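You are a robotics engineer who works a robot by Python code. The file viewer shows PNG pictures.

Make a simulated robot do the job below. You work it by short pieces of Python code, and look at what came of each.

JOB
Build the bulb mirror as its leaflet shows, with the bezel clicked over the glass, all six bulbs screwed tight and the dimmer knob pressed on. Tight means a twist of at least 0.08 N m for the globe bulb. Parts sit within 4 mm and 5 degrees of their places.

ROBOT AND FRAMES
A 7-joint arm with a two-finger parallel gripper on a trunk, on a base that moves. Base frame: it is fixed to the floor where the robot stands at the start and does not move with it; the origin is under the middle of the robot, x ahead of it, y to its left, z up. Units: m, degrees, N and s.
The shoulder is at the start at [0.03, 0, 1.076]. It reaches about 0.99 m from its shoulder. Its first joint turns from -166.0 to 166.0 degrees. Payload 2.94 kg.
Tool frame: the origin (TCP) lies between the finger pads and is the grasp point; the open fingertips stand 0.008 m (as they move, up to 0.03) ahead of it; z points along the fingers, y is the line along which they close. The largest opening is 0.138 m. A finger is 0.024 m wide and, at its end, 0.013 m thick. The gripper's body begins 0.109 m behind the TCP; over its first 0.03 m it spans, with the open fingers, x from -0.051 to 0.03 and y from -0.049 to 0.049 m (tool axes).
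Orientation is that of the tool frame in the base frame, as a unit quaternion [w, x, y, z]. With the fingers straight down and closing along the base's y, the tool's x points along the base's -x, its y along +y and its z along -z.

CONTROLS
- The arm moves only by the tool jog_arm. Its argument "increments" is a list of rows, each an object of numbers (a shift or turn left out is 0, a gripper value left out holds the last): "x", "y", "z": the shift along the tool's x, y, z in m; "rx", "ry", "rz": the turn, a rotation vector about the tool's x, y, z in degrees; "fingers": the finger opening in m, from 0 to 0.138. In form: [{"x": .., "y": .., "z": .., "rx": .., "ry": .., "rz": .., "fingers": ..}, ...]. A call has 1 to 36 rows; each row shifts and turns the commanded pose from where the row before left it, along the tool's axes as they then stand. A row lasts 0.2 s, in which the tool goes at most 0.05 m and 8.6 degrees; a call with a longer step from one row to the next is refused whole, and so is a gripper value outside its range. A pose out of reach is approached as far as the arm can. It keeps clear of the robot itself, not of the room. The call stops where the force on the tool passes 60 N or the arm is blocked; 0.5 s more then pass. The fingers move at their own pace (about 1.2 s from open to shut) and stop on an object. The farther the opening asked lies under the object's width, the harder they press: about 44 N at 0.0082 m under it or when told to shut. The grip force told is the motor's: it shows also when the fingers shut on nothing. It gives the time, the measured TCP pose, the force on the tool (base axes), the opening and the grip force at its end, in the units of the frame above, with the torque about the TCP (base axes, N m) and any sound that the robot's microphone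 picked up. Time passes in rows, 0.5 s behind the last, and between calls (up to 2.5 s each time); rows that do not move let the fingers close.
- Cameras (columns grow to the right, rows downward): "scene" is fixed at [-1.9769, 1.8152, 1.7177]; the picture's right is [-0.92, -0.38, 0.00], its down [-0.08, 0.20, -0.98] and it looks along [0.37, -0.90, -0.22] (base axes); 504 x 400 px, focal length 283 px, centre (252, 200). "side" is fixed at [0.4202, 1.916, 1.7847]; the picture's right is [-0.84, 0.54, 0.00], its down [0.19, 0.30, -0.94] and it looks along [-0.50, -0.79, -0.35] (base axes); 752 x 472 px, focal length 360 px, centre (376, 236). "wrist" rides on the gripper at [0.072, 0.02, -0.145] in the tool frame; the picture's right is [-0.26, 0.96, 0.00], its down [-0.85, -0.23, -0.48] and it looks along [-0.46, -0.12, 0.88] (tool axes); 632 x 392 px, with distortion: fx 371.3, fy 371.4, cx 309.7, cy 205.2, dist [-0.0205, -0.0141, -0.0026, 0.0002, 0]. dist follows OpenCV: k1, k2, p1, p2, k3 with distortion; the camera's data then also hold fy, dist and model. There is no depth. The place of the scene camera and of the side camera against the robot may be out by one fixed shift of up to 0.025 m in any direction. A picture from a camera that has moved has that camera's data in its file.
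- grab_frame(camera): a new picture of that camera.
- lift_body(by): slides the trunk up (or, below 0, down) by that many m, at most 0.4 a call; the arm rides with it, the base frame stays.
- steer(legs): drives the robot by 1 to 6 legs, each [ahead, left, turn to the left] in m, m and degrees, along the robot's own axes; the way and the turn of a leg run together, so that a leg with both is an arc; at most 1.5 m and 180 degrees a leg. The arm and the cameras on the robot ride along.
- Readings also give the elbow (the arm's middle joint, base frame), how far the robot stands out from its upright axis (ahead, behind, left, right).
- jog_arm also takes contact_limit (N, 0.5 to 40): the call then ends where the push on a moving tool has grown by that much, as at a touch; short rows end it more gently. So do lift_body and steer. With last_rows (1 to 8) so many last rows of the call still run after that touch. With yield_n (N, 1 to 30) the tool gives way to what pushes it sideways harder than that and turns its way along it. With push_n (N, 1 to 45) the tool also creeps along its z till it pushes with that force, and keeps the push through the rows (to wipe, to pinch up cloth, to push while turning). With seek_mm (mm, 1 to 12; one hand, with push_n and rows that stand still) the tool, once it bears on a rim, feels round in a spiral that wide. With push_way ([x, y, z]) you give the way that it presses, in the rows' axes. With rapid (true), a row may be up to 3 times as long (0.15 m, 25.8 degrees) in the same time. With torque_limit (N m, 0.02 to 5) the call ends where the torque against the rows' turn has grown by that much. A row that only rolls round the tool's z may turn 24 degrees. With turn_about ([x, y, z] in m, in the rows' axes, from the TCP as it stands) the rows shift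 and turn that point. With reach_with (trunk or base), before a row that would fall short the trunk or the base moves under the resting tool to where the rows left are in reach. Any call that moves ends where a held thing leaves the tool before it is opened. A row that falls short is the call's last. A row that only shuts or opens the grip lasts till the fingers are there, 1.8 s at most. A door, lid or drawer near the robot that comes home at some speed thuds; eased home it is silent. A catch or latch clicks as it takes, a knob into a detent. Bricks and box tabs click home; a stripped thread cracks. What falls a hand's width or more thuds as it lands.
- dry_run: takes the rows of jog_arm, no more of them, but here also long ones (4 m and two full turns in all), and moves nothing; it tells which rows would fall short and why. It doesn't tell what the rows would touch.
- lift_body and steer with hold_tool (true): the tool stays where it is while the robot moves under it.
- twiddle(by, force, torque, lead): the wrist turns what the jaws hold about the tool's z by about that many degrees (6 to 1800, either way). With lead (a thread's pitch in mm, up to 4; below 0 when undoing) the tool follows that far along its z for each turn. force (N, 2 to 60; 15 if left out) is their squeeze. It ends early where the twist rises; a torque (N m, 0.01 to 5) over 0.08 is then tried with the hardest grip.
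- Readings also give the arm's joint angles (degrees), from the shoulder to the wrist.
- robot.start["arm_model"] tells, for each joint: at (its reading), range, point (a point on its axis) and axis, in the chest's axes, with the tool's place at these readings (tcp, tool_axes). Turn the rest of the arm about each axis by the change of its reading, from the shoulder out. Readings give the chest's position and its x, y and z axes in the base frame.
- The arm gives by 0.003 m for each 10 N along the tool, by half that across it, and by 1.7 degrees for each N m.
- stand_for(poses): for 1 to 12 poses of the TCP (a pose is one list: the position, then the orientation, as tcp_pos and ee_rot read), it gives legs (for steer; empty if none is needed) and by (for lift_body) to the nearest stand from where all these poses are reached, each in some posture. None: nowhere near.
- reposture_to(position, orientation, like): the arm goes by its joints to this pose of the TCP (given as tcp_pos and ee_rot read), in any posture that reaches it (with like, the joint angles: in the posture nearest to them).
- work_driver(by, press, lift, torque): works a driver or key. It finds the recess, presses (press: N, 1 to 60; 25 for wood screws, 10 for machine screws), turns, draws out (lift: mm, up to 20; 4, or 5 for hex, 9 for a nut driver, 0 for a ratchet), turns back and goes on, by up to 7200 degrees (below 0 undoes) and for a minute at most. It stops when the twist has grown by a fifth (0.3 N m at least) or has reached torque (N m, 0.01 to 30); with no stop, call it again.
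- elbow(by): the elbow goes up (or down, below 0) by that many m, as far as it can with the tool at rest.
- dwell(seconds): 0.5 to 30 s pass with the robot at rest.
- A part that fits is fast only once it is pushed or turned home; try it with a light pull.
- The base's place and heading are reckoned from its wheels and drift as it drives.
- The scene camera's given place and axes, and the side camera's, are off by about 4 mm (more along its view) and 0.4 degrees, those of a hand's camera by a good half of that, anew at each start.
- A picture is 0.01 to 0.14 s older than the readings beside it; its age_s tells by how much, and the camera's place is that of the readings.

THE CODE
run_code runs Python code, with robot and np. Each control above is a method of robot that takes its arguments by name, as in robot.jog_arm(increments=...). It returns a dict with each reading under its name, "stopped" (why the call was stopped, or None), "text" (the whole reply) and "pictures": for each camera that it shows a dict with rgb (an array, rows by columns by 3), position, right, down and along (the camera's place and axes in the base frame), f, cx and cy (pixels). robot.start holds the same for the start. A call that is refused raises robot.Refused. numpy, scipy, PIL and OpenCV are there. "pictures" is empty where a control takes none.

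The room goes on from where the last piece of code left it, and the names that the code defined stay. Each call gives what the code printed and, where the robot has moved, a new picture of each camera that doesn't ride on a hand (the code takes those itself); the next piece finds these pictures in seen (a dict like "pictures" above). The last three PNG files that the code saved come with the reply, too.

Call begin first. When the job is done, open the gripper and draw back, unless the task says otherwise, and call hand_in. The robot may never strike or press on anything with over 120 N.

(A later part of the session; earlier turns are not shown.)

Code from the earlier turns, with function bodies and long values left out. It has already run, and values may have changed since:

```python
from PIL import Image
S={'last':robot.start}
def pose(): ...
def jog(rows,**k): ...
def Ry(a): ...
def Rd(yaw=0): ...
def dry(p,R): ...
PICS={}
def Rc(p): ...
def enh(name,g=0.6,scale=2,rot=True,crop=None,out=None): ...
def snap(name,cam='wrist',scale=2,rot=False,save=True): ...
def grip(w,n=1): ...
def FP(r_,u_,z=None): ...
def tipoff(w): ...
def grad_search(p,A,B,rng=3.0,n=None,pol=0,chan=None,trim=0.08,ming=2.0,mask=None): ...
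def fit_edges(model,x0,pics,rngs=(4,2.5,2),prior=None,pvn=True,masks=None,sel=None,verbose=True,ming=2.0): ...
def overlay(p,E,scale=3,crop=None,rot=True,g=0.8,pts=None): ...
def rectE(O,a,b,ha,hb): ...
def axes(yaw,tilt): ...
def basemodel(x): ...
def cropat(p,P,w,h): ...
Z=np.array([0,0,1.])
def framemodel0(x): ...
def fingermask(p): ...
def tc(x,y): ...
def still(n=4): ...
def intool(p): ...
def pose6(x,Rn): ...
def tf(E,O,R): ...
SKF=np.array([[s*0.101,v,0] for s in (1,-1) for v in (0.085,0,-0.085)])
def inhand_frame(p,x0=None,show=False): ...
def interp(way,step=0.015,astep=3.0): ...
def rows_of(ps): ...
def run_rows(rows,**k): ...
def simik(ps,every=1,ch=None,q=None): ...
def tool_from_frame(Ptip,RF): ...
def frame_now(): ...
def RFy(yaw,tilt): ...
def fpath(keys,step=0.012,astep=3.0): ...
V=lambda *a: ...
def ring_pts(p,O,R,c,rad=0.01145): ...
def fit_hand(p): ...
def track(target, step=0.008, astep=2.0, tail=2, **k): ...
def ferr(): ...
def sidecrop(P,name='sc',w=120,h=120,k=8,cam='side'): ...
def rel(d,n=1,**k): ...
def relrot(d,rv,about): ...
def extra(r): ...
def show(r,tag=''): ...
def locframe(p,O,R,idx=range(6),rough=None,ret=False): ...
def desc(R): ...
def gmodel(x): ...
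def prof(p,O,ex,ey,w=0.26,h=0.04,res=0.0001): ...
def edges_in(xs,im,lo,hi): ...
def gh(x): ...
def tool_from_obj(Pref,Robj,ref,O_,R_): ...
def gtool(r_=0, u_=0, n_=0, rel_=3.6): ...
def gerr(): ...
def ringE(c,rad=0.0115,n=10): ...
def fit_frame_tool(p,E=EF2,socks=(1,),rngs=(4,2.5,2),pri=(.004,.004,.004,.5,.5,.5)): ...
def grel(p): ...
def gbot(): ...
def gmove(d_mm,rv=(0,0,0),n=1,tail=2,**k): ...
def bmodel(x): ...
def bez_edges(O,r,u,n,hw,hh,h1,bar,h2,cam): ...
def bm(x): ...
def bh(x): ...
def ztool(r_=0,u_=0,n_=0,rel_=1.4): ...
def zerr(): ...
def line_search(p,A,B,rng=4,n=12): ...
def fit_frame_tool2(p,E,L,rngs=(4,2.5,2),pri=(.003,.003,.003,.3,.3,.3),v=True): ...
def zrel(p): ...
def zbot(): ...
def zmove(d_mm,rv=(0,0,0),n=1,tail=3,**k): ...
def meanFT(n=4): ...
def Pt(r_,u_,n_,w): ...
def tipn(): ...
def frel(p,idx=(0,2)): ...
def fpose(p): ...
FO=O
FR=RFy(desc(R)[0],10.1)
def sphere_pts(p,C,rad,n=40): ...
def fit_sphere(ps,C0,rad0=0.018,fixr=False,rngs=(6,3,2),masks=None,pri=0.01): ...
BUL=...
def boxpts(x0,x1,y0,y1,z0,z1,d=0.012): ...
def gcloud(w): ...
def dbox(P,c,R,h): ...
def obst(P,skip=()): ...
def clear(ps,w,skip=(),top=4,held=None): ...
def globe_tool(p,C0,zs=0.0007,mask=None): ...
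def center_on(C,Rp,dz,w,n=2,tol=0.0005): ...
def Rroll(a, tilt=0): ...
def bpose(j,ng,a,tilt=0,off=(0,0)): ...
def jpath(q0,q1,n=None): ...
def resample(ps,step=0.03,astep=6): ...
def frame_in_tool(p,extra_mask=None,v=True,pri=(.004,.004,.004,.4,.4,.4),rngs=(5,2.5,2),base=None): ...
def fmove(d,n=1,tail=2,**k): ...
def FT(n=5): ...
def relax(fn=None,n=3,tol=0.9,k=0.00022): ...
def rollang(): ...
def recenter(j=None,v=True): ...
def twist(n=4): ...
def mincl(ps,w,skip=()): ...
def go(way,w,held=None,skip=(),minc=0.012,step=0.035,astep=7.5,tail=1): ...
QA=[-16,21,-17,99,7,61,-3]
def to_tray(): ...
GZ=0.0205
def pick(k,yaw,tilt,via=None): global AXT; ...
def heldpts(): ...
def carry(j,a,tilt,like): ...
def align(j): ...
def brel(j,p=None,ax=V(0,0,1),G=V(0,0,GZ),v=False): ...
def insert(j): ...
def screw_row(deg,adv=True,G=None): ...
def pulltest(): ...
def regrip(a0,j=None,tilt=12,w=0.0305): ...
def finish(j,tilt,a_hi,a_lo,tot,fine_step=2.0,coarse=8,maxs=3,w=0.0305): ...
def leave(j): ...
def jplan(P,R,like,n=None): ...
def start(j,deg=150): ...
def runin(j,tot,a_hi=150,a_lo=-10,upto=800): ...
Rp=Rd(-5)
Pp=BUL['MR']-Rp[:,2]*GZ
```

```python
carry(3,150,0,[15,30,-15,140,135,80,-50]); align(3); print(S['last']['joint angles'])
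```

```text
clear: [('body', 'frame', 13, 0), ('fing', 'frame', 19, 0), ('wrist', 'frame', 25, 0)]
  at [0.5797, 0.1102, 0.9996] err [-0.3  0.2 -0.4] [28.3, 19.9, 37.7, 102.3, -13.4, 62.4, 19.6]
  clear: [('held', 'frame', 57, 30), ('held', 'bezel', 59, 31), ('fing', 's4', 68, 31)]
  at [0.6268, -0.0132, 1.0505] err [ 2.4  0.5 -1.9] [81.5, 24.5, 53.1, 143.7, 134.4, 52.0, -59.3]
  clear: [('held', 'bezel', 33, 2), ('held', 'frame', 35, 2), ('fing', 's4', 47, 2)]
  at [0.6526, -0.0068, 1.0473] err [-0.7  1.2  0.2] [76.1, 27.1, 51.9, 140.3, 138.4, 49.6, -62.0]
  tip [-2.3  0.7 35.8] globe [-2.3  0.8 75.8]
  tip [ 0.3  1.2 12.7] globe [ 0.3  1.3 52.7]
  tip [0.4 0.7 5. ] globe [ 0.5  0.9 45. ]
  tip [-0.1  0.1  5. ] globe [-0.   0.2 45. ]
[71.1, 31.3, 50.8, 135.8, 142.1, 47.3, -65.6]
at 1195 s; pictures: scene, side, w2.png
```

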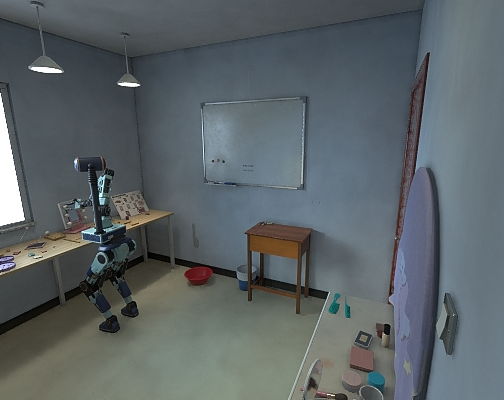

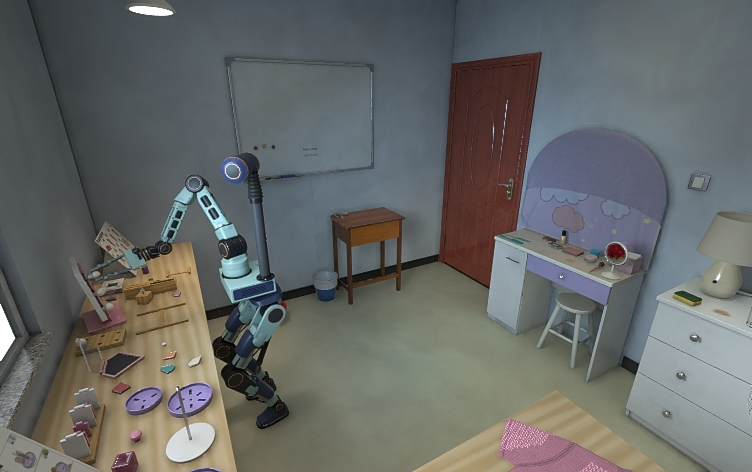

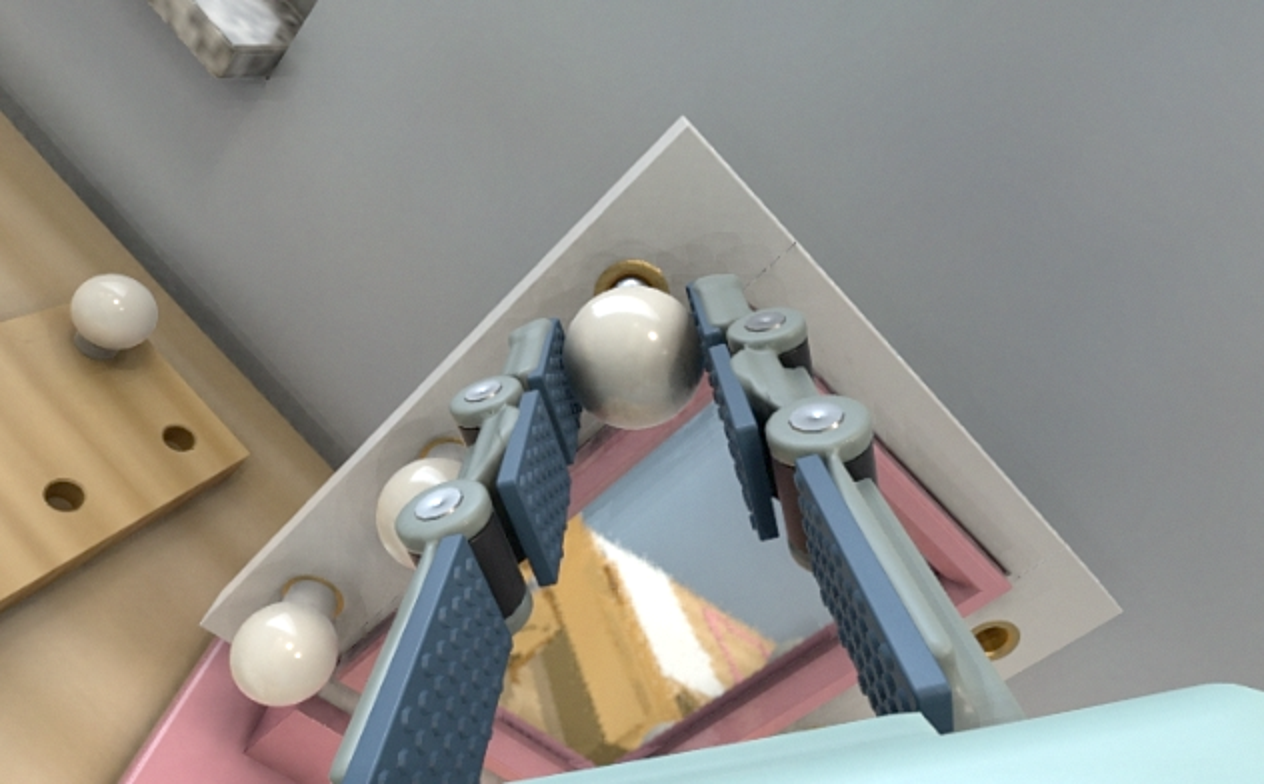

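```python
assert insert(3)
TOT,ok=start(3)
```

```text
in [-0.4 -0.2 -0.5] tip [-0.6 -0.4 -5.8] globe [-0.6 -0.4 34.2]
  roll 100 [ 0.  -1.1  0.9] [79.2, 42.3, 63.4, 133.9, 148.6, 40.1, -30.3]
  roll 50 [-0.  -0.7  0.5] [82.5, 47.5, 68.4, 133.8, 152.6, 37.1, 11.7]
  roll 0 [0.2 2.2 0.8] [82.0, 47.1, 67.9, 134.0, 152.7, 37.9, 62.0]
  pull 2 [-0.3 -0.6 -1.5]
  globe [-1.3 -0.  31.6] engaged True
at 1219 s; pictures: scene, side
```

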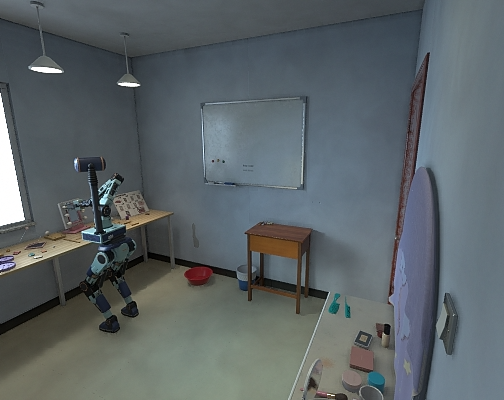

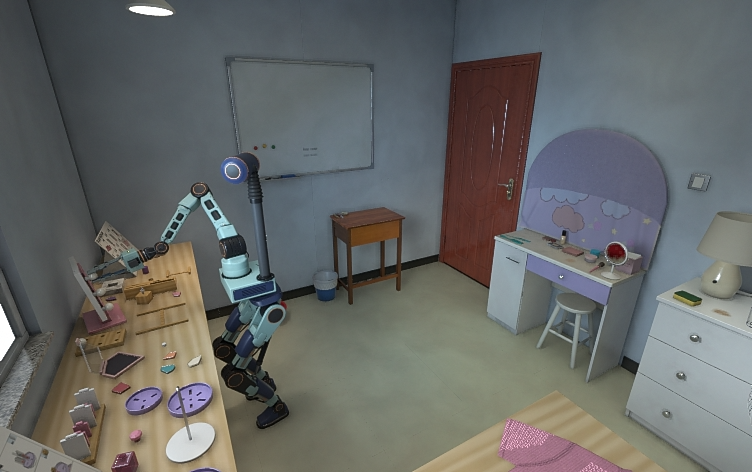

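```python
TOT=runin(3,TOT)
print(finish(3,0,150,-10,TOT,fine_step=1.6))
```

```text
globe [ 1.8 -1.6 32. ] total 310 twist -0.012 [-3.8  1.1  1.5] [82.6, 47.9, 68.8, 133.5, 152.9, 36.7, 71.1]
  globe [ 0.4 -0.1 31.7] total 471 twist 0.001 [-2.9  0.4  0.8] [81.1, 46.5, 66.9, 133.6, 152.0, 38.2, 72.9]
  globe [ 0.6 -1.4 30. ] total 631 twist -0.003 [-2.1  1.   1.2] [80.6, 45.8, 66.3, 133.3, 151.3, 38.2, 74.7]
  globe [ 1.1 -0.2 28.2] total 791 twist 0.018 [-2.4  2.4  0. ] [79.9, 45.2, 65.3, 133.4, 150.8, 39.1, 75.5]
 regrip: globe [-0.2 -0.9 28. ] gf 13.6
[(799, 0.003), (807, -0.006), (815, 0.003), (823, -0.001), (831, -0.024), (839, -0.017), (847, 0.004), (855, -0.019), (863, 0.009), (871, 0.005), (879, 0.001), (887, 0.086), (889, 0.079), (890, 0.102), (892, 0.123), (893, 0.068), (895, 0.102), (896, 0.115), (898, 0.127), (899, 0.145), (901, 0.136), (903, 0.129), (904, 0.122), (906, 0.163), (907, 0.137), (909, 0.189)]
(np.float64(908.9694240530424), 0.18908785201995007)
at 1325 s; pictures: scene, side
```

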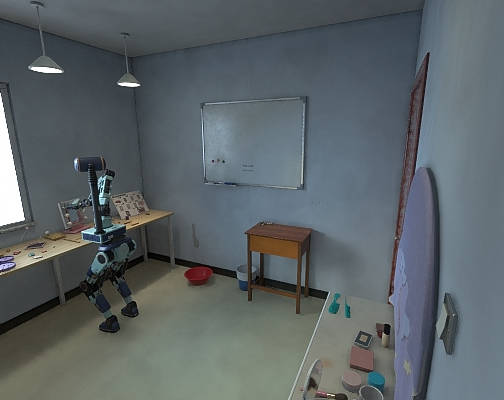

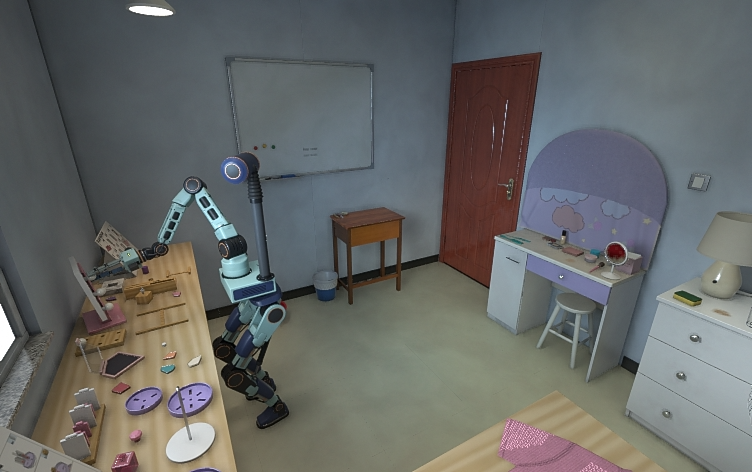

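```python
leave(3); to_tray()
for yaw,tilt in [(-5,0),(-5,8),(-5,12)]:
    Rp=Rd(yaw)@Ry(-tilt); Pp=BUL['FL']-Rp[:,2]*GZ
    print(yaw,tilt,np.round(Rp[:,2],2))
    for P in [V(0.70,0.15,0.96),BUL['FL']+Z*0.07,Pp+Z*0.03,Pp]:
        print(np.round(P,3),end=''); clear([(P,Rp)],0.043,skip=('bFL',))
    print(dry(Pp,Rp))
```

```text
clear: [('fing', 's3', 22, 0), ('fing', 'bezel', 58, 0), ('fing', 's4', 61, 0)]
  at [0.6479, -0.0106, 1.0688] err [-0.  -0.1  0.1] [82.9, 23.9, 58.2, 140.3, 136.1, 46.7, 60.8]
  clear: [('fing', 's3', 20, 3), ('fing', 'bezel', 60, 2), ('fing', 'frame', 64, 4)]
  at [0.5816, 0.1085, 0.9984] err [ 1.6 -1.5 -1.6] [30.5, 20.4, 40.3, 102.5, -14.9, 62.2, 20.5]
-5 0 [ 0.  0. -1.]
[0.7  0.15 0.96]  clear: [('body', 'frame', 61, 0), ('fing', 'lid', 63, 0), ('fing', 'frame', 74, 0), ('fing', 's3', 80, 0)]
[0.793 0.158 0.878]  clear: [('body', 'wall', 26, 0), ('wrist', 'wall', 32, 0), ('fing', 'sill', 35, 0), ('fing', 'lid', 45, 0)]
[0.793 0.158 0.858]  clear: [('body', 'wall', 26, 0), ('wrist', 'wall', 32, 0), ('fing', 'sill', 35, 0), ('fing', 'lid', 45, 0)]
[0.793 0.158 0.828]  clear: [('body', 'sill', 15, 0), ('fing', 'tray', 18, 0), ('body', 'wall', 26, 0), ('fing', 'table', 27, 0)]
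every row is in reach
{'stopped': None, 'text': 'every row is in reach', 'every row is in reach': '', 'pictures': {}}
-5 8 [ 0.14 -0.01 -0.99]
[0.7  0.15 0.96]  clear: [('fing', 'lid', 62, 0), ('body', 'frame', 65, 0), ('fing', 'frame', 75, 0), ('fing', 's3', 83, 0)]
[0.793 0.158 0.878]  clear: [('fing', 'sill', 38, 0), ('body', 'wall', 42, 0), ('fing', 'lid', 45, 0), ('wrist', 'wall', 59, 0)]
[0.79  0.158 0.858]  clear: [('fing', 'sill', 43, 0), ('fing', 'lid', 43, 0), ('body', 'wall', 45, 0), ('fing', 'tray', 46, 0)]
[0.79  0.158 0.828]  clear: [('fing', 'tray', 16, 0), ('fing', 'table', 25, 0), ('body', 'sill', 28, 0), ('body', 'lid', 39, 0)]
every row is in reach
{'stopped': None, 'text': 'every row is in reach', 'every row is in reach': '', 'pictures': {}}
-5 12 [ 0.21 -0.02 -0.98]
[0.7  0.15 0.96]  clear: [('fing', 'lid', 62, 0), ('body', 'frame', 69, 0), ('fing', 'frame', 76, 0), ('fing', 's3', 84, 0)]
[0.793 0.158 0.878]  clear: [('fing', 'sill', 40, 0), ('fing', 'lid', 45, 0), ('body', 'wall', 50, 0), ('fing', 'wall', 60, 0)]
[0.789 0.158 0.858]  clear: [('fing', 'lid', 42, 0), ('fing', 'tray', 45, 0), ('fing', 'sill', 46, 0), ('body', 'lid', 47, 0)]
[0.789 0.158 0.828]  clear: [('fing', 'tray', 15, 0), ('fing', 'table', 24, 0), ('body', 'sill', 36, 0), ('body', 'lid', 38, 0)]
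every row is in reach
{'stopped': None, 'text': 'every row is in reach', 'every row is in reach': '', 'pictures': {}}
at 1340 s; pictures: scene, side, w4.png
```

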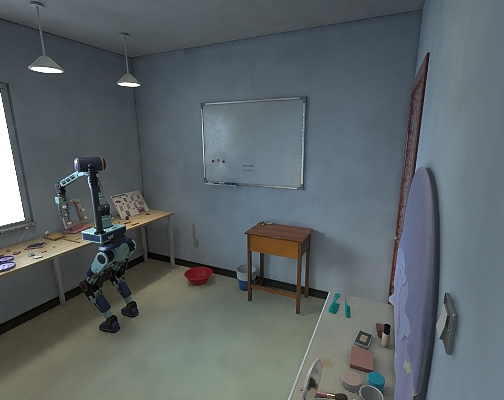

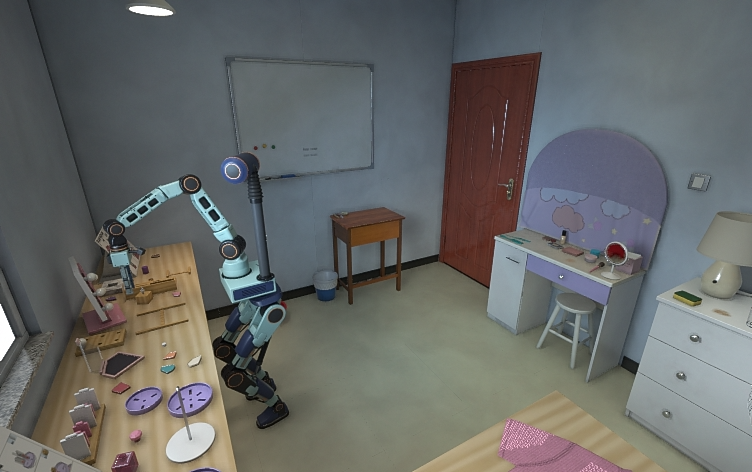

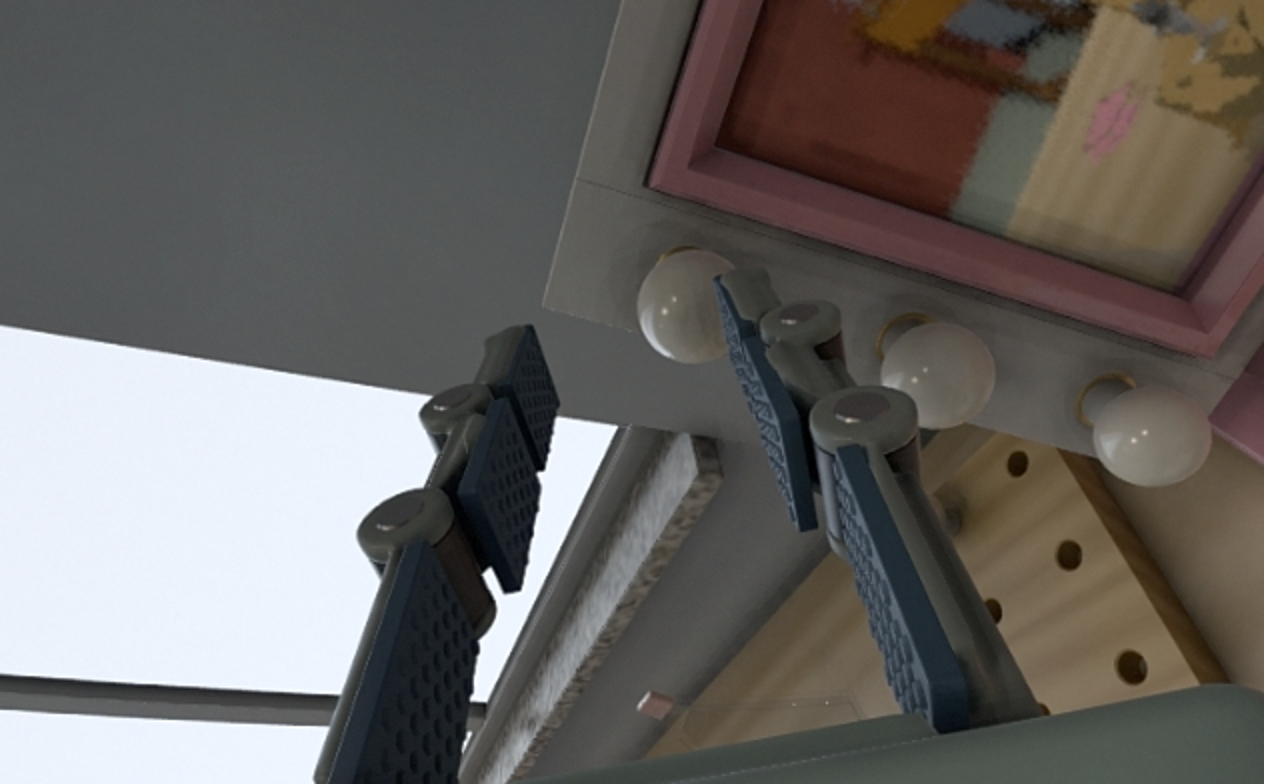

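```python
Rp=Rd(-5); grip(0.043)
go([(V(0.70,0.15,0.96),Rp),(V(0.755,0.155,0.89),Rp)],0.043,minc=0.01)
ps=interp([pose(),(BUL['FL']+Z*0.07,Rp)],0.008,5)
r=jog(rows_of(ps),contact_limit=4); show(r); print(r['stopped'],r['joint angles'])
Image.fromarray(robot.grab_frame(camera='side')['pictures']['side']['rgb'][170:400,0:230]).resize((920,920),Image.LANCZOS).save('s1.png')
```

```text
clear: [('fing', 'bFL', 42, 7), ('fing', 'lid', 48, 7), ('body', 'frame', 59, 5)]
  at [0.757, 0.1568, 0.8891] err [ 2.   1.8 -0.9] [9.7, 55.5, 31.7, 62.0, -27.5, 69.6, 25.0]
 pos [0.7895, 0.1576, 0.8766] q [0.0, 0.044, 0.999, -0.001] F [0.1, 0.5, -0.1] T [0.02, 0.0, -0.01] w 0.0427 gf 0.0
None [6.1, 62.9, 30.4, 48.2, -27.9, 74.6, 22.5]
at 1345 s; pictures: scene, side, s1.png
```

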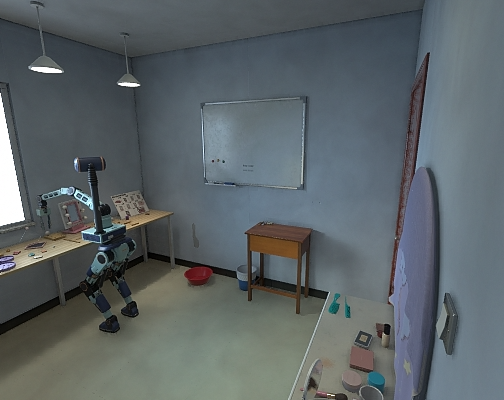

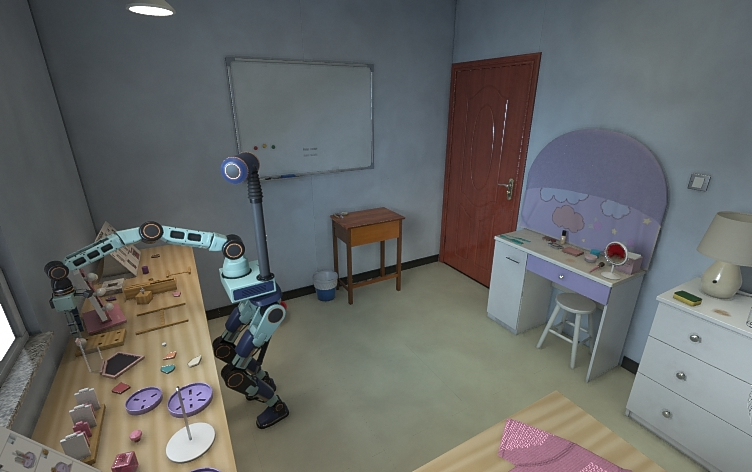

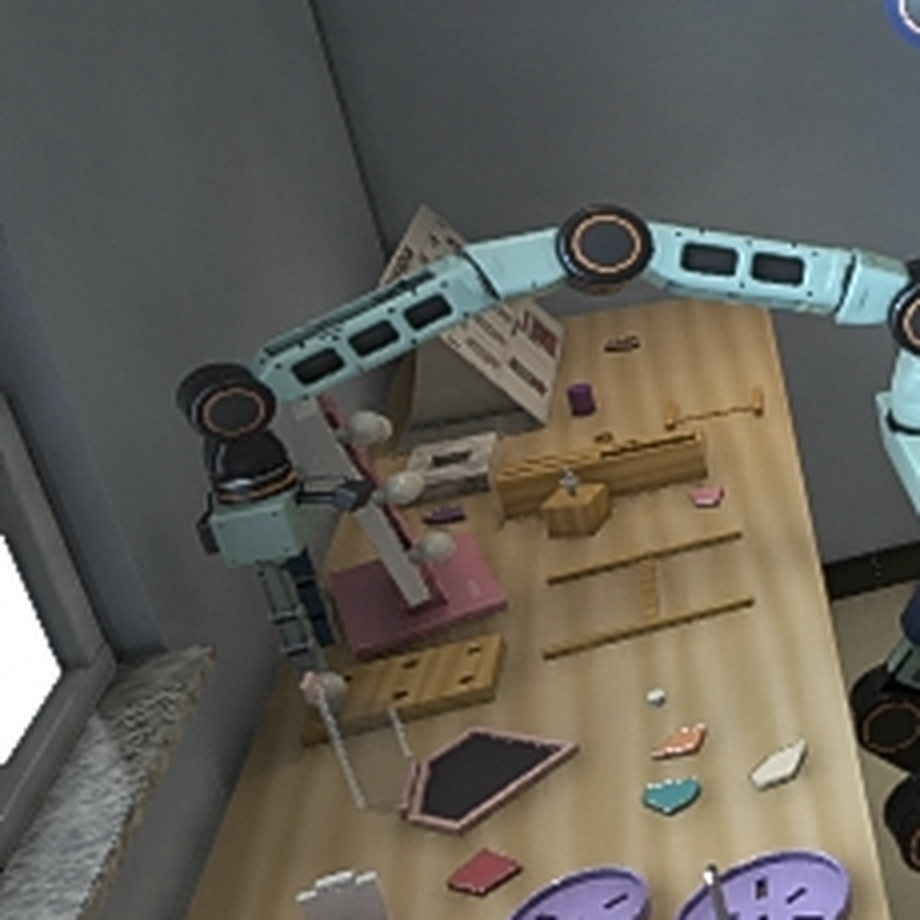

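```python
GH=pick('FL',-5,0,via=[BUL['FL']+Z*0.062])
```

```text
clear: [('body', 'wall', 26, 1), ('wrist', 'wall', 32, 1), ('fing', 'sill', 35, 1)]
  at [0.7938, 0.158, 0.8594] err [0.6 0.  0.9] [5.7, 64.7, 29.9, 47.3, -28.1, 73.5, 22.3]
  globe off [-0.5 -0.7  1.5] 0.03
  globe off [-0.2 -0.6  1.2] 0.03
  globe off [0.2 0.7 0.9] 0.04
  globe off [ 0.5 -0.3  0.1] 0.03
 pos [0.7941, 0.1592, 0.827] q [0.0, 0.044, 0.999, -0.001] F [0.1, 0.09, 0.16] T [-0.03, 0.02, -0.01] w 0.0335 gf 20.5
 pos [0.7935, 0.1582, 0.8872] q [0.0, 0.044, 0.999, -0.001] F [0.9, 0.6, -0.8] T [0.02, 0.03, 0.01] w 0.0335 gf 20.6
  in hand [ 0.3  0.1 19.7]
at 1355 s; pictures: scene, side, v3.png
```

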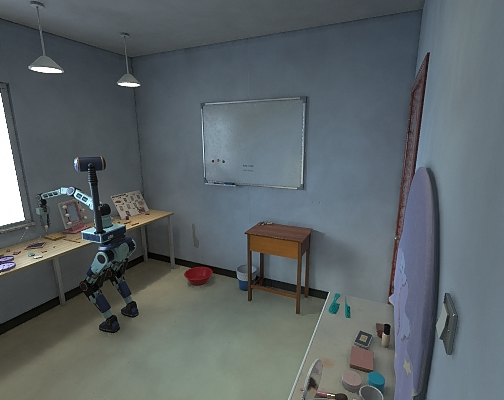

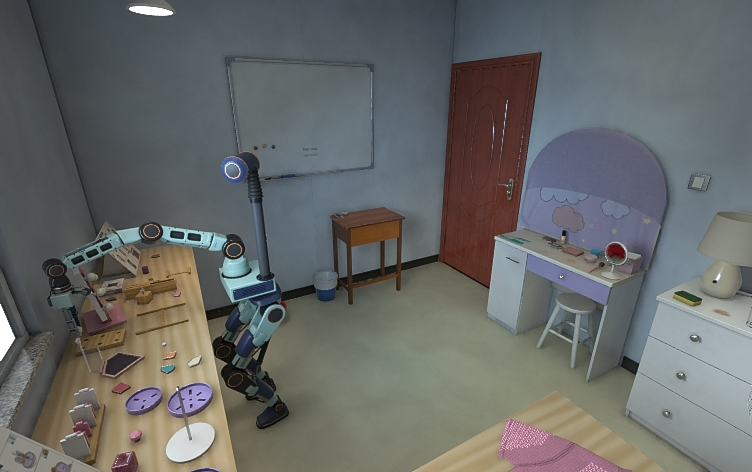

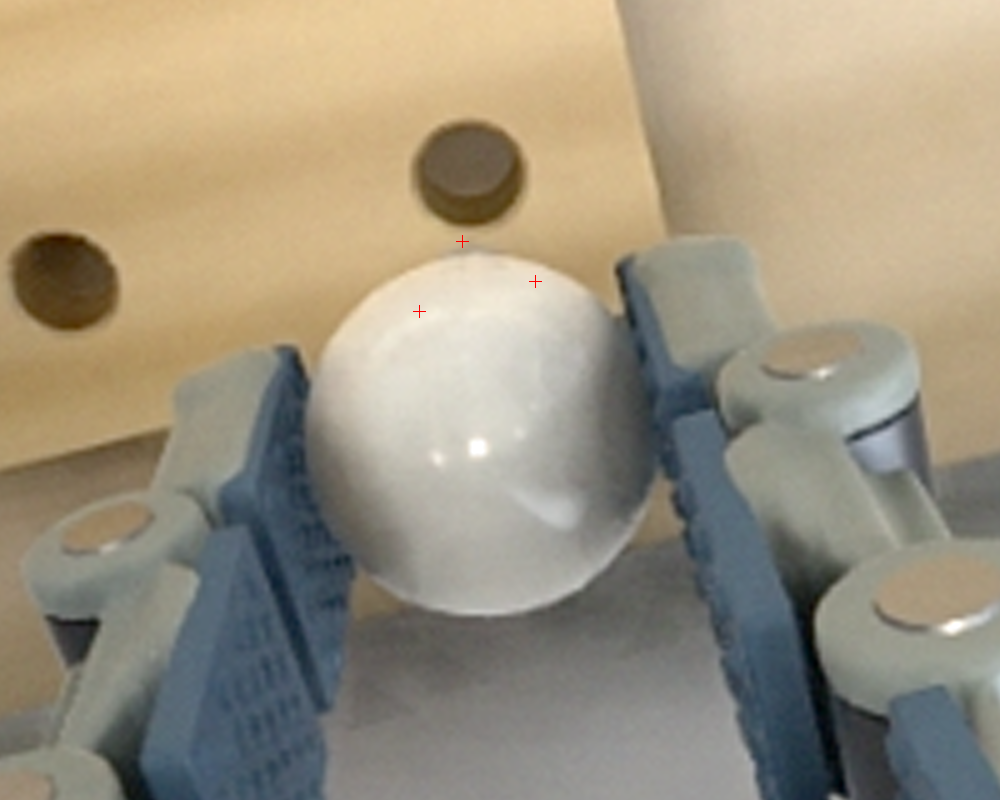

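```python
H=heldpts(); p,R=pose()
go([(p+V(-0.015,-0.005,0.025),R),(V(0.66,0.14,0.97),R),(V(0.58,0.11,1.0),Rd(-5))],0.034,H,minc=0.008)
Ps,Rs_=bpose(0,0.135,150,0)
jp,q=jplan(Ps,Rs_,[50,35,10,120,125,60,-50]); print(np.round(q))
clear(interp([pose()]+list(jp[1:]),0.035,7.5),0.034,held=H)
mid=bpose(3,0.135,150,0); jp2,q2=jplan(mid[0],mid[1],[15,30,-15,140,135,80,-50]); print(np.round(q2))
clear(interp([pose()]+list(jp2[1:])+[(Ps,Rs_)],0.035,7.5),0.034,held=H)
```

```text
clear: [('body', 'wall', 26, 0), ('wrist', 'wall', 32, 0), ('fing', 'sill', 35, 0)]
  at [0.5807, 0.1123, 0.997] err [ 0.7  2.3 -3. ] [31.2, 21.2, 41.9, 102.1, -15.8, 62.8, 21.7]
[ 58.  29.   4. 116. 103.  67. -26.]
  clear: [('held', 's3', 24, 20), ('fing', 's3', 25, 18), ('held', 's4', 45, 19), ('held', 'bezel', 51, 21)]
[ 17.  13. -21. 147. 126.  70. -40.]
  clear: [('held', 's3', 44, 29), ('fing', 's3', 66, 28), ('held', 's4', 83, 29), ('held', 'frame', 85, 28)]
at 1357 s; pictures: scene, side
```

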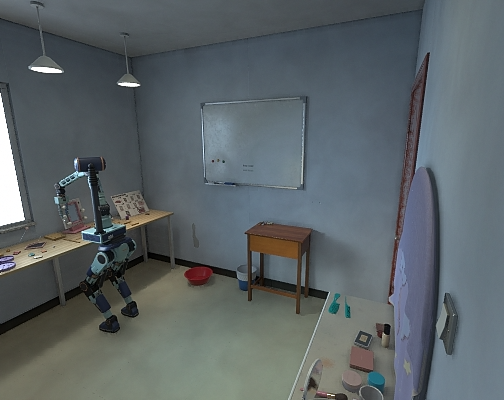

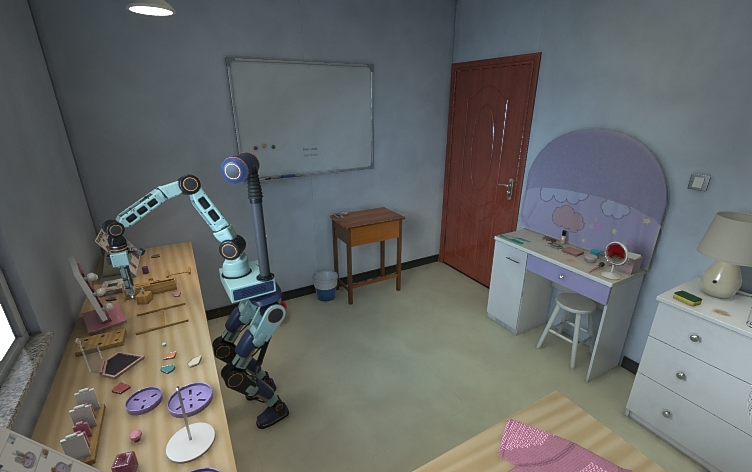

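```python
mid=bpose(3,0.128,150,0); mid=(mid[0]+FR[:,0]*0.03,mid[1]); jp2,q2=jplan(mid[0],mid[1],[15,30,-15,140,135,80,-50]); print(np.round(q2))
go(list(jp2[1:])+[bpose(0,0.125,150,0)],0.034,H,minc=0.025)
go([bpose(0,0.075,150,0)],0.034,H,minc=0.008,step=0.02,tail=2)
align(0); print(S['last']['joint angles'])
```

```text
[ 20.  16. -21. 143. 124.  71. -38.]
  clear: [('held', 's3', 32, 28), ('fing', 's3', 52, 27), ('held', 'frame', 71, 27)]
  at [0.6427, -0.2196, 1.0557] err [-1.6 -3.9 -0.2] [94.8, 42.0, 51.0, 114.2, 90.2, 41.1, -28.9]
  clear: [('held', 'bezel', 33, 3), ('held', 'frame', 35, 3), ('fing', 's1', 47, 3)]
  at [0.6928, -0.2041, 1.0481] err [0.3 2.1 1. ] [87.7, 45.9, 51.2, 110.4, 95.9, 36.5, -33.8]
  tip [-2.9  3.  35.1] globe [-3.   2.9 75.1]
  tip [ 0.2 -0.2 12.4] globe [ 0.1 -0.3 52.4]
  tip [-0.   0.6  4.9] globe [-0.1  0.5 44.9]
[83.7, 49.2, 51.2, 106.5, 97.2, 33.7, -35.2]
at 1368 s; pictures: scene, side, w2.png
```

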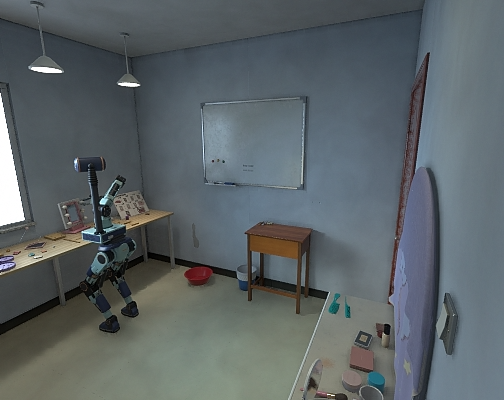

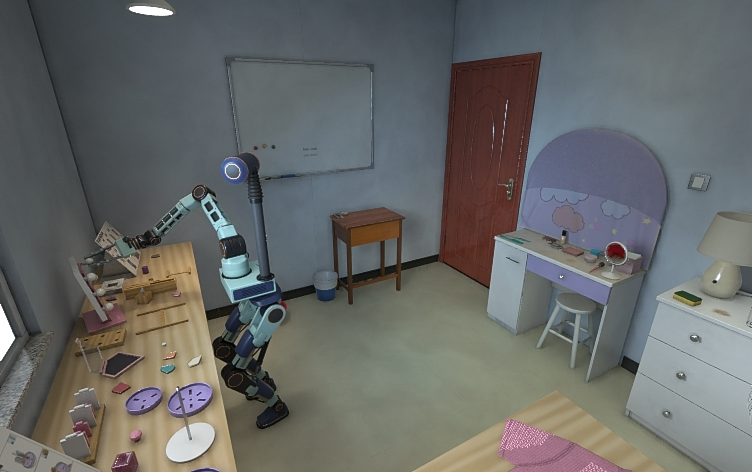

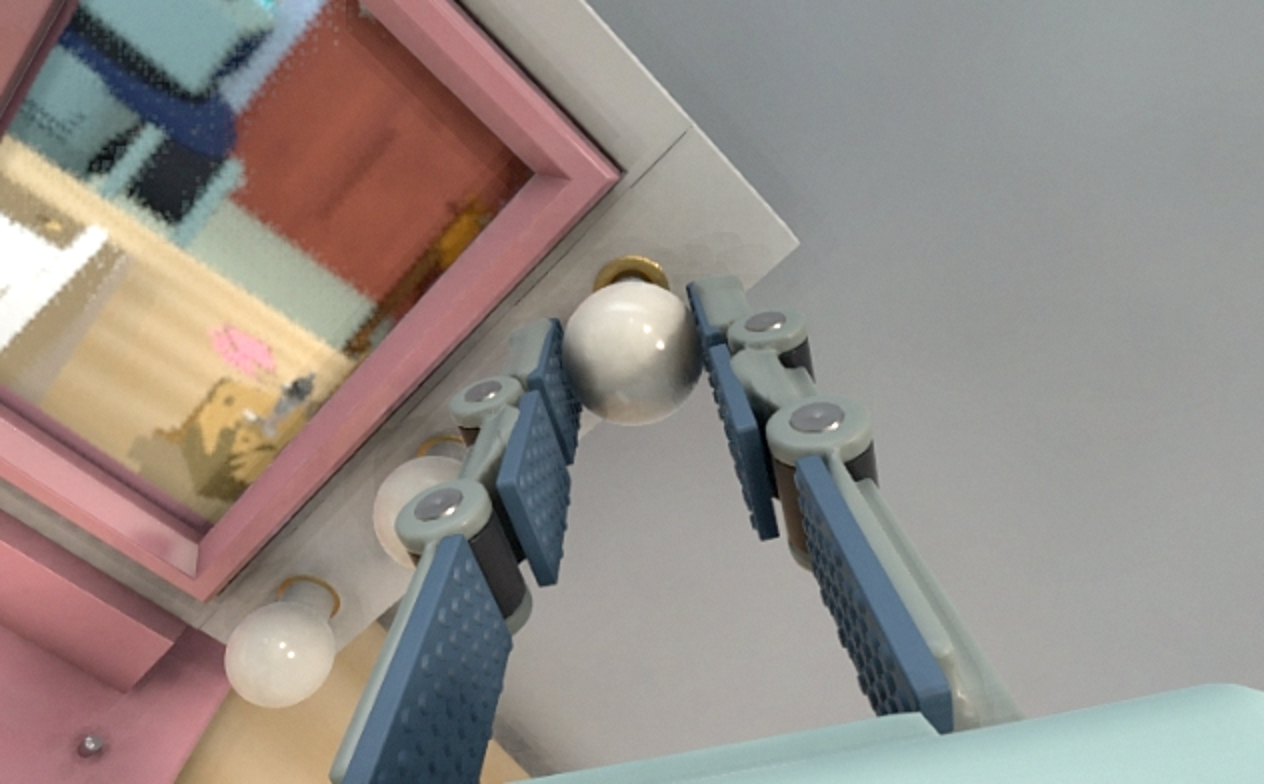

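```python
assert insert(0)
TOT,ok=start(0)
```

```text
in [2.  0.2 1. ] tip [ 1.3 -2.  -7.5] globe [ 1.2 -2.  32.5]
  roll 100 [-1.9 -1.1  2. ] [84.1, 52.4, 54.4, 105.0, 95.9, 30.4, 13.9]
  roll 50 [-2.3  0.6  1.3] [85.7, 54.1, 57.2, 105.2, 94.5, 27.9, 63.8]
  roll 0 [-0.7  2.8 -0.2] [86.8, 55.7, 59.1, 105.1, 93.4, 26.6, 113.3]
  pull 5 [-1.3 -0.2 -1.5]
  globe [ 0.3 -1.8 35.1] engaged True
at 1398 s; pictures: scene, side
```

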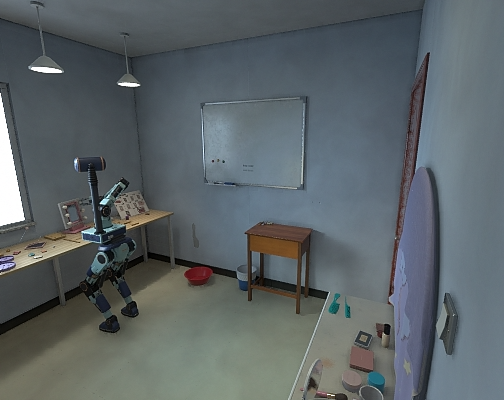

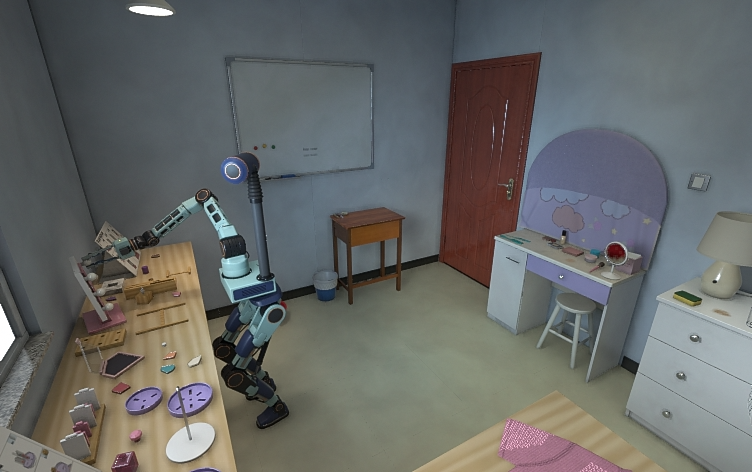

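```python
for i in range(2):
    F,T,_=FT(6); print(np.round(F,2),np.round(T,3), [np.round(x*1000,1) for x in brel(0,ax=AXT,G=GH)])
```

```text
[-1.19 -0.41 -1.49] [0.228 0.023 0.04 ] [array([-0.1, -1.5, -4.9]), array([ 0.3, -1.9, 35.1])]
[-1.17 -0.34 -1.48] [0.224 0.009 0.005] [array([-0.1, -1.5, -4.9]), array([ 0.3, -1.9, 35.1])]
at 1401 s; pictures: scene, side
```

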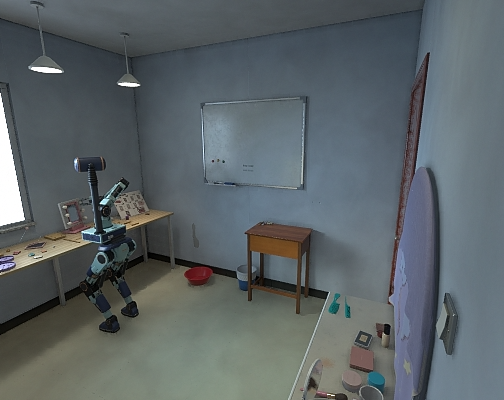

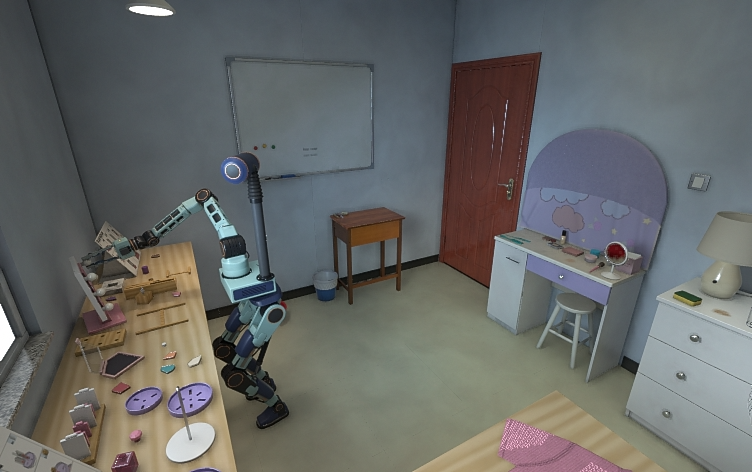

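```python
print(np.round(relax(fn=1.0,n=6),1)); print([np.round(x*1000,1) for x in brel(0,ax=AXT,G=GH)])
a=rollang(); r=jog([screw_row(8)]*5,torque_limit=0.08); extra(r); TOT+=(a-rollang())%360; print(r['joint angles'],r['stopped'])
print(np.round(relax(fn=1.0,n=4),1)); F,T,_=FT(5); print(np.round(T,3),[np.round(x*1000,1) for x in brel(0,ax=AXT,G=GH)])
ok=pulltest(); print(ok,[np.round(x*1000,1) for x in brel(0,ax=AXT,G=GH)]); print(np.round(relax(fn=0,n=4),1)); enh('w2',0.8,rot=False)
```

```text
[0.4 0.3 0.2]
[array([-0.6, -0.3, -7.2]), array([-0.5, -0.4, 32.8])]
[87.9, 56.8, 61.2, 105.5, 93.8, 24.5, 151.9] None
[-1.8 -0.2  0.7]
[-0.029  0.021 -0.002] [array([-0.4, -0.3, -6.8]), array([-0.3, -0.3, 33.2])]
  pull 4 [-1.3 -3.1 -1.7]
True [array([-0.3, -1.2, -5.7]), array([-0.5, -1.4, 34.3])]
[ 2.   0.9 -0.3]
at 1427 s; pictures: scene, side, w2.png
```

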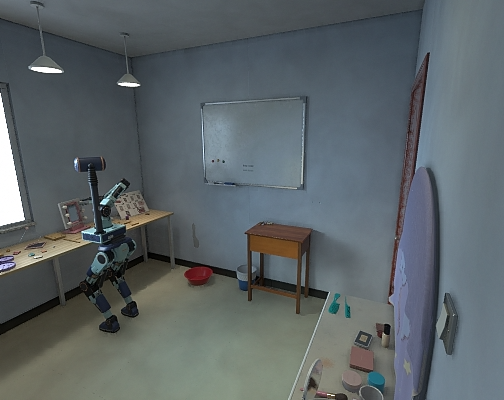

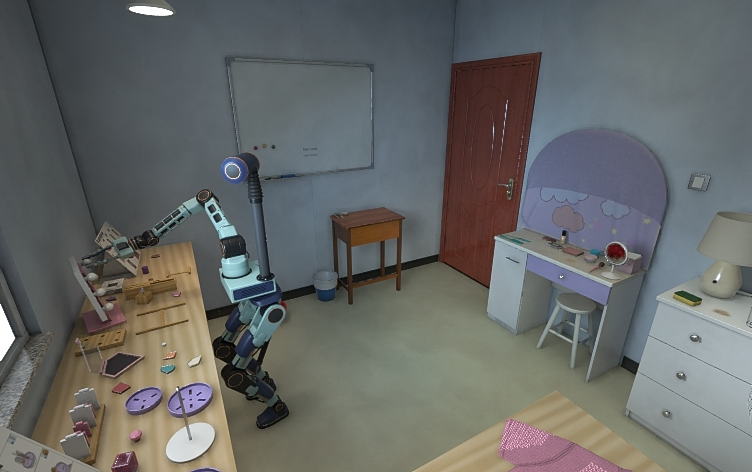

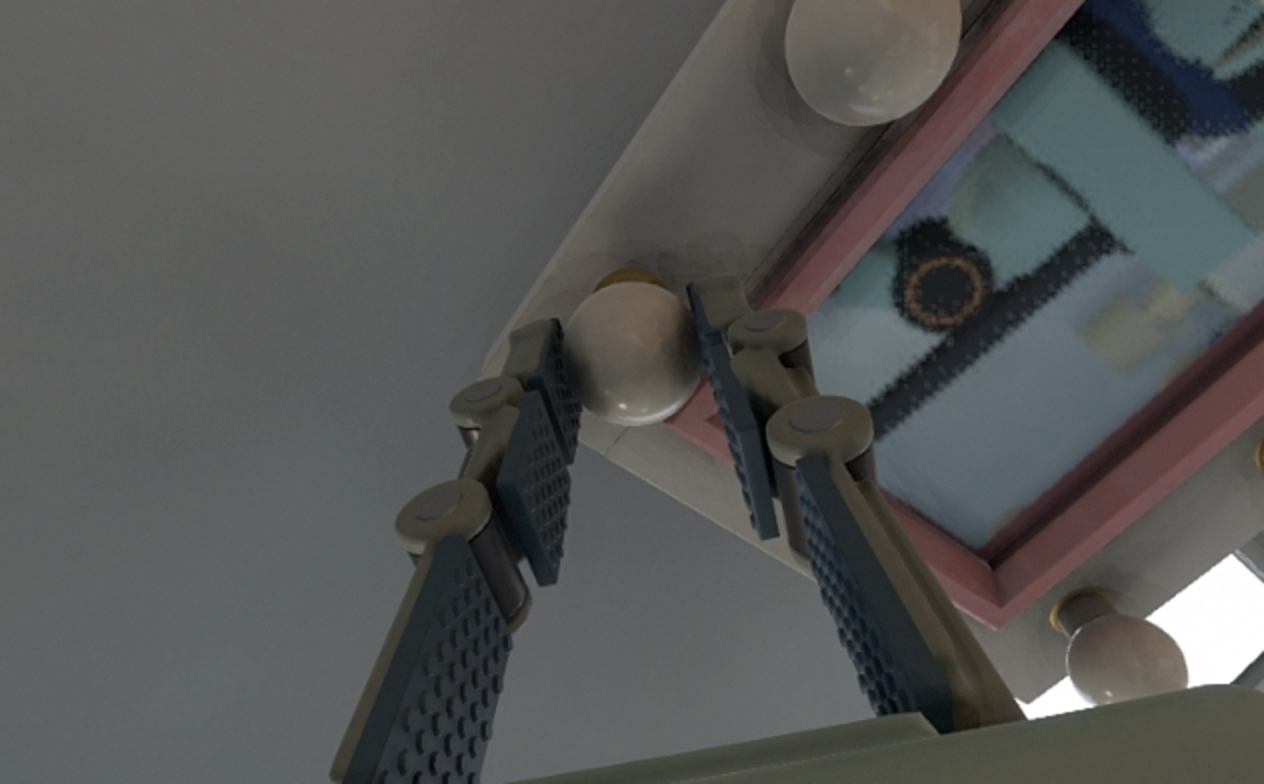

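```python
jog([{'fingers':0.0375},{},{},{}]); p=snap('w3',save=False); g,e=globe_tool(p,V(0,0,GZ),zs=0.001); print(np.round(g*1000,1),e,[np.round(x*1000,1) for x in brel(0,p,AXT,g)])
robot.dwell(seconds=1.0); p=snap('w3',save=False); g2,e=globe_tool(p,V(0,0,GZ),zs=0.001); print(np.round(g2*1000,1),e, np.round(FT(4)[0],2), rollang())
```

```text
[ 0.2 -0.2 21.4] 0.09244602495712789 [array([-0.2, -0.4, -6.8]), array([-0.3, -0.4, 33.2])]
[ 0.2 -0.3 21.4] 0.08047783517598633 [ 0.26 -0.06  0.03] -39.622419100155966
at 1431 s; pictures: scene, side
```

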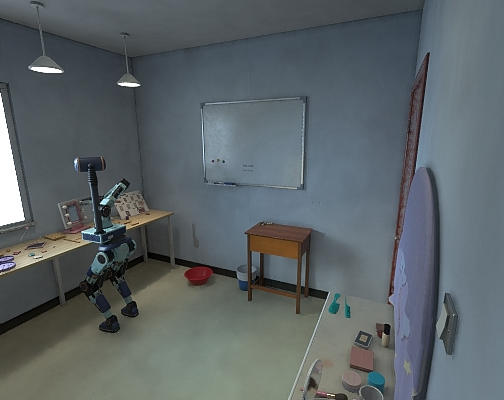

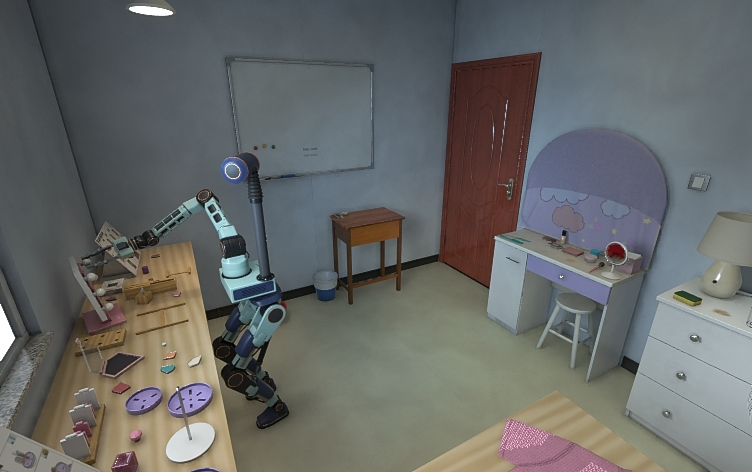

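```python
TOT=runin(0,TOT)
print(finish(0,0,150,-10,TOT,fine_step=1.6))
```

```text
globe [ 1.6 -2.6 28.4] total 350 twist 0.009 [-4.1  2.1  1.8] [86.5, 55.6, 59.1, 104.6, 92.5, 26.4, 125.2]
  globe [ 1.  -1.7 29.6] total 510 twist 0.001 [-3.   2.7  1.7] [86.0, 55.6, 58.6, 104.4, 93.2, 26.7, 123.4]
  globe [ 0.7 -1.8 29.2] total 670 twist 0.014 [-2.6  1.   2.2] [85.7, 55.1, 58.0, 104.5, 93.5, 27.3, 123.9]
  globe [ 1.  -0.4 28. ] total 800 twist 0.017 [-2.3  0.3 -0.8] [85.4, 54.5, 57.6, 104.5, 94.0, 27.6, 94.2]
 regrip: globe [ 0.6 -2.1 26.8] gf 12.1
[(808, -0.057), (816, 0.012), (824, -0.005), (832, -0.013), (840, -0.004), (848, -0.03), (856, -0.017), (864, -0.034), (872, -0.015), (880, 0.009), (888, 0.052), (896, 0.144), (898, 0.122), (899, 0.113), (901, 0.125), (902, 0.116), (904, 0.217)]
(np.float64(903.6328219525533), 0.21730853047047097)
at 1518 s; pictures: scene, side
```

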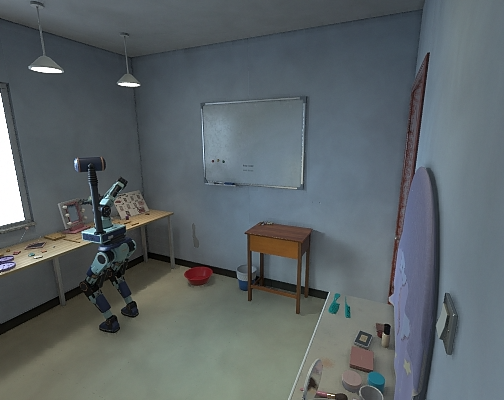

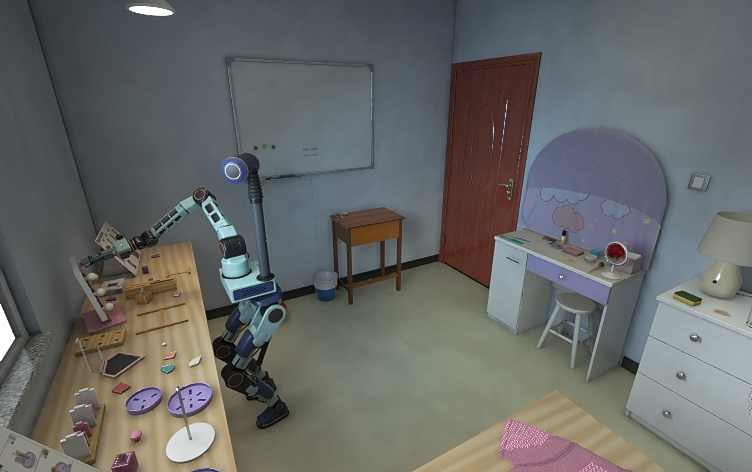

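```python
leave(0)
print([np.round(FO+FR@(SKF[j]+[0,0,0.028]),4) for j in range(6)], np.round(SKF,4))
print(QA); print(S['last']['text'])
print(sorted(PICS.keys()))
```

```text
[array([ 0.7577, -0.1933,  1.0353]), array([ 0.7431, -0.1962,  0.9516]), array([ 0.7285, -0.1991,  0.8679]), array([0.7185, 0.0049, 1.0353]), array([0.7039, 0.002 , 0.9516]), array([ 0.6893, -0.0009,  0.8679])] [[ 0.101  0.085  0.   ]
 [ 0.101  0.     0.   ]
 [ 0.101 -0.085  0.   ]
 [-0.101  0.085  0.   ]
 [-0.101  0.     0.   ]
 [-0.101 -0.085  0.   ]]
[-16, 21, -17, 99, 7, 61, -3]
time: 1521.1
tcp_pos: [0.6954, -0.2053, 1.0649]
ee_rot: [-0.298, 0.736, -0.215, 0.569]
force: [0.3, 0.0, 0.3]
ft_torque: [-0.02, 0.01, 0.02]
grip_width: 0.046
grasp_force: 0.4
joint angles: [91.3, 47.0, 57.1, 109.6, 91.3, 32.3, 74.0]
elbow: [0.1443, -0.1906, 1.3048]
joints allow a turn about the tool's z of: [90.0, -240.0]
trunk travel left (down, up): [-0.295, 0.159]
robot x, y, heading: [0.0946, 0.0859, 0.4]
stands out: [0.633, 0.283, 0.283, 0.411]
chest position: [0.0936, 0.0858, 1.0737]
chest axes: [[1.0, 0.0073, -0.0001], [-0.0073, 1.0, 0.0], [0.0001, 0.0, 1.0]]
stops so far: 1
['a1', 'a2', 'a3', 'a4', 'a5', 'b1', 'b2', 'b3', 'b4', 'b5', 'c0', 'c1', 'c10', 'c11', 'c12', 'c13', 'c14', 'c15', 'c2', 'c3', 'c4', 'c5', 'c6', 'c7', 'c8', 'c9', 'd1', 'e1', 'e2', 'e3', 'f0', 'f1', 'f2', 'g0', 'g1', 'g2', 'g3', 'g4', 'g5', 'g6', 'g7', 'h0', 'h1', 'h2', 'h3', 'h4', 'h5', 'h6', 'h7', 'i0', 'i1', 'i2', 'i3', 'i4', 'i5', 'i6', 'j0', 'k0', 'k1', 'k2', 'k3', 'k4', 'k5', 'k6', 'l1', 'l2', 'l3', 'l4', 'm1', 'm2', 'm3', 'm4', 'm5', 'n0', 'n1', 'n2', 'n3', 'o0', 's0', 's1', 's2', 's3', 't1', 'u0', 'u1', 'u2', 'v0', 'v1', 'v2', 'v3', 'w1', 'w2', 'w3', 'w4', 'w5']
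at 1521 s; pictures: scene, side, w4.png
```

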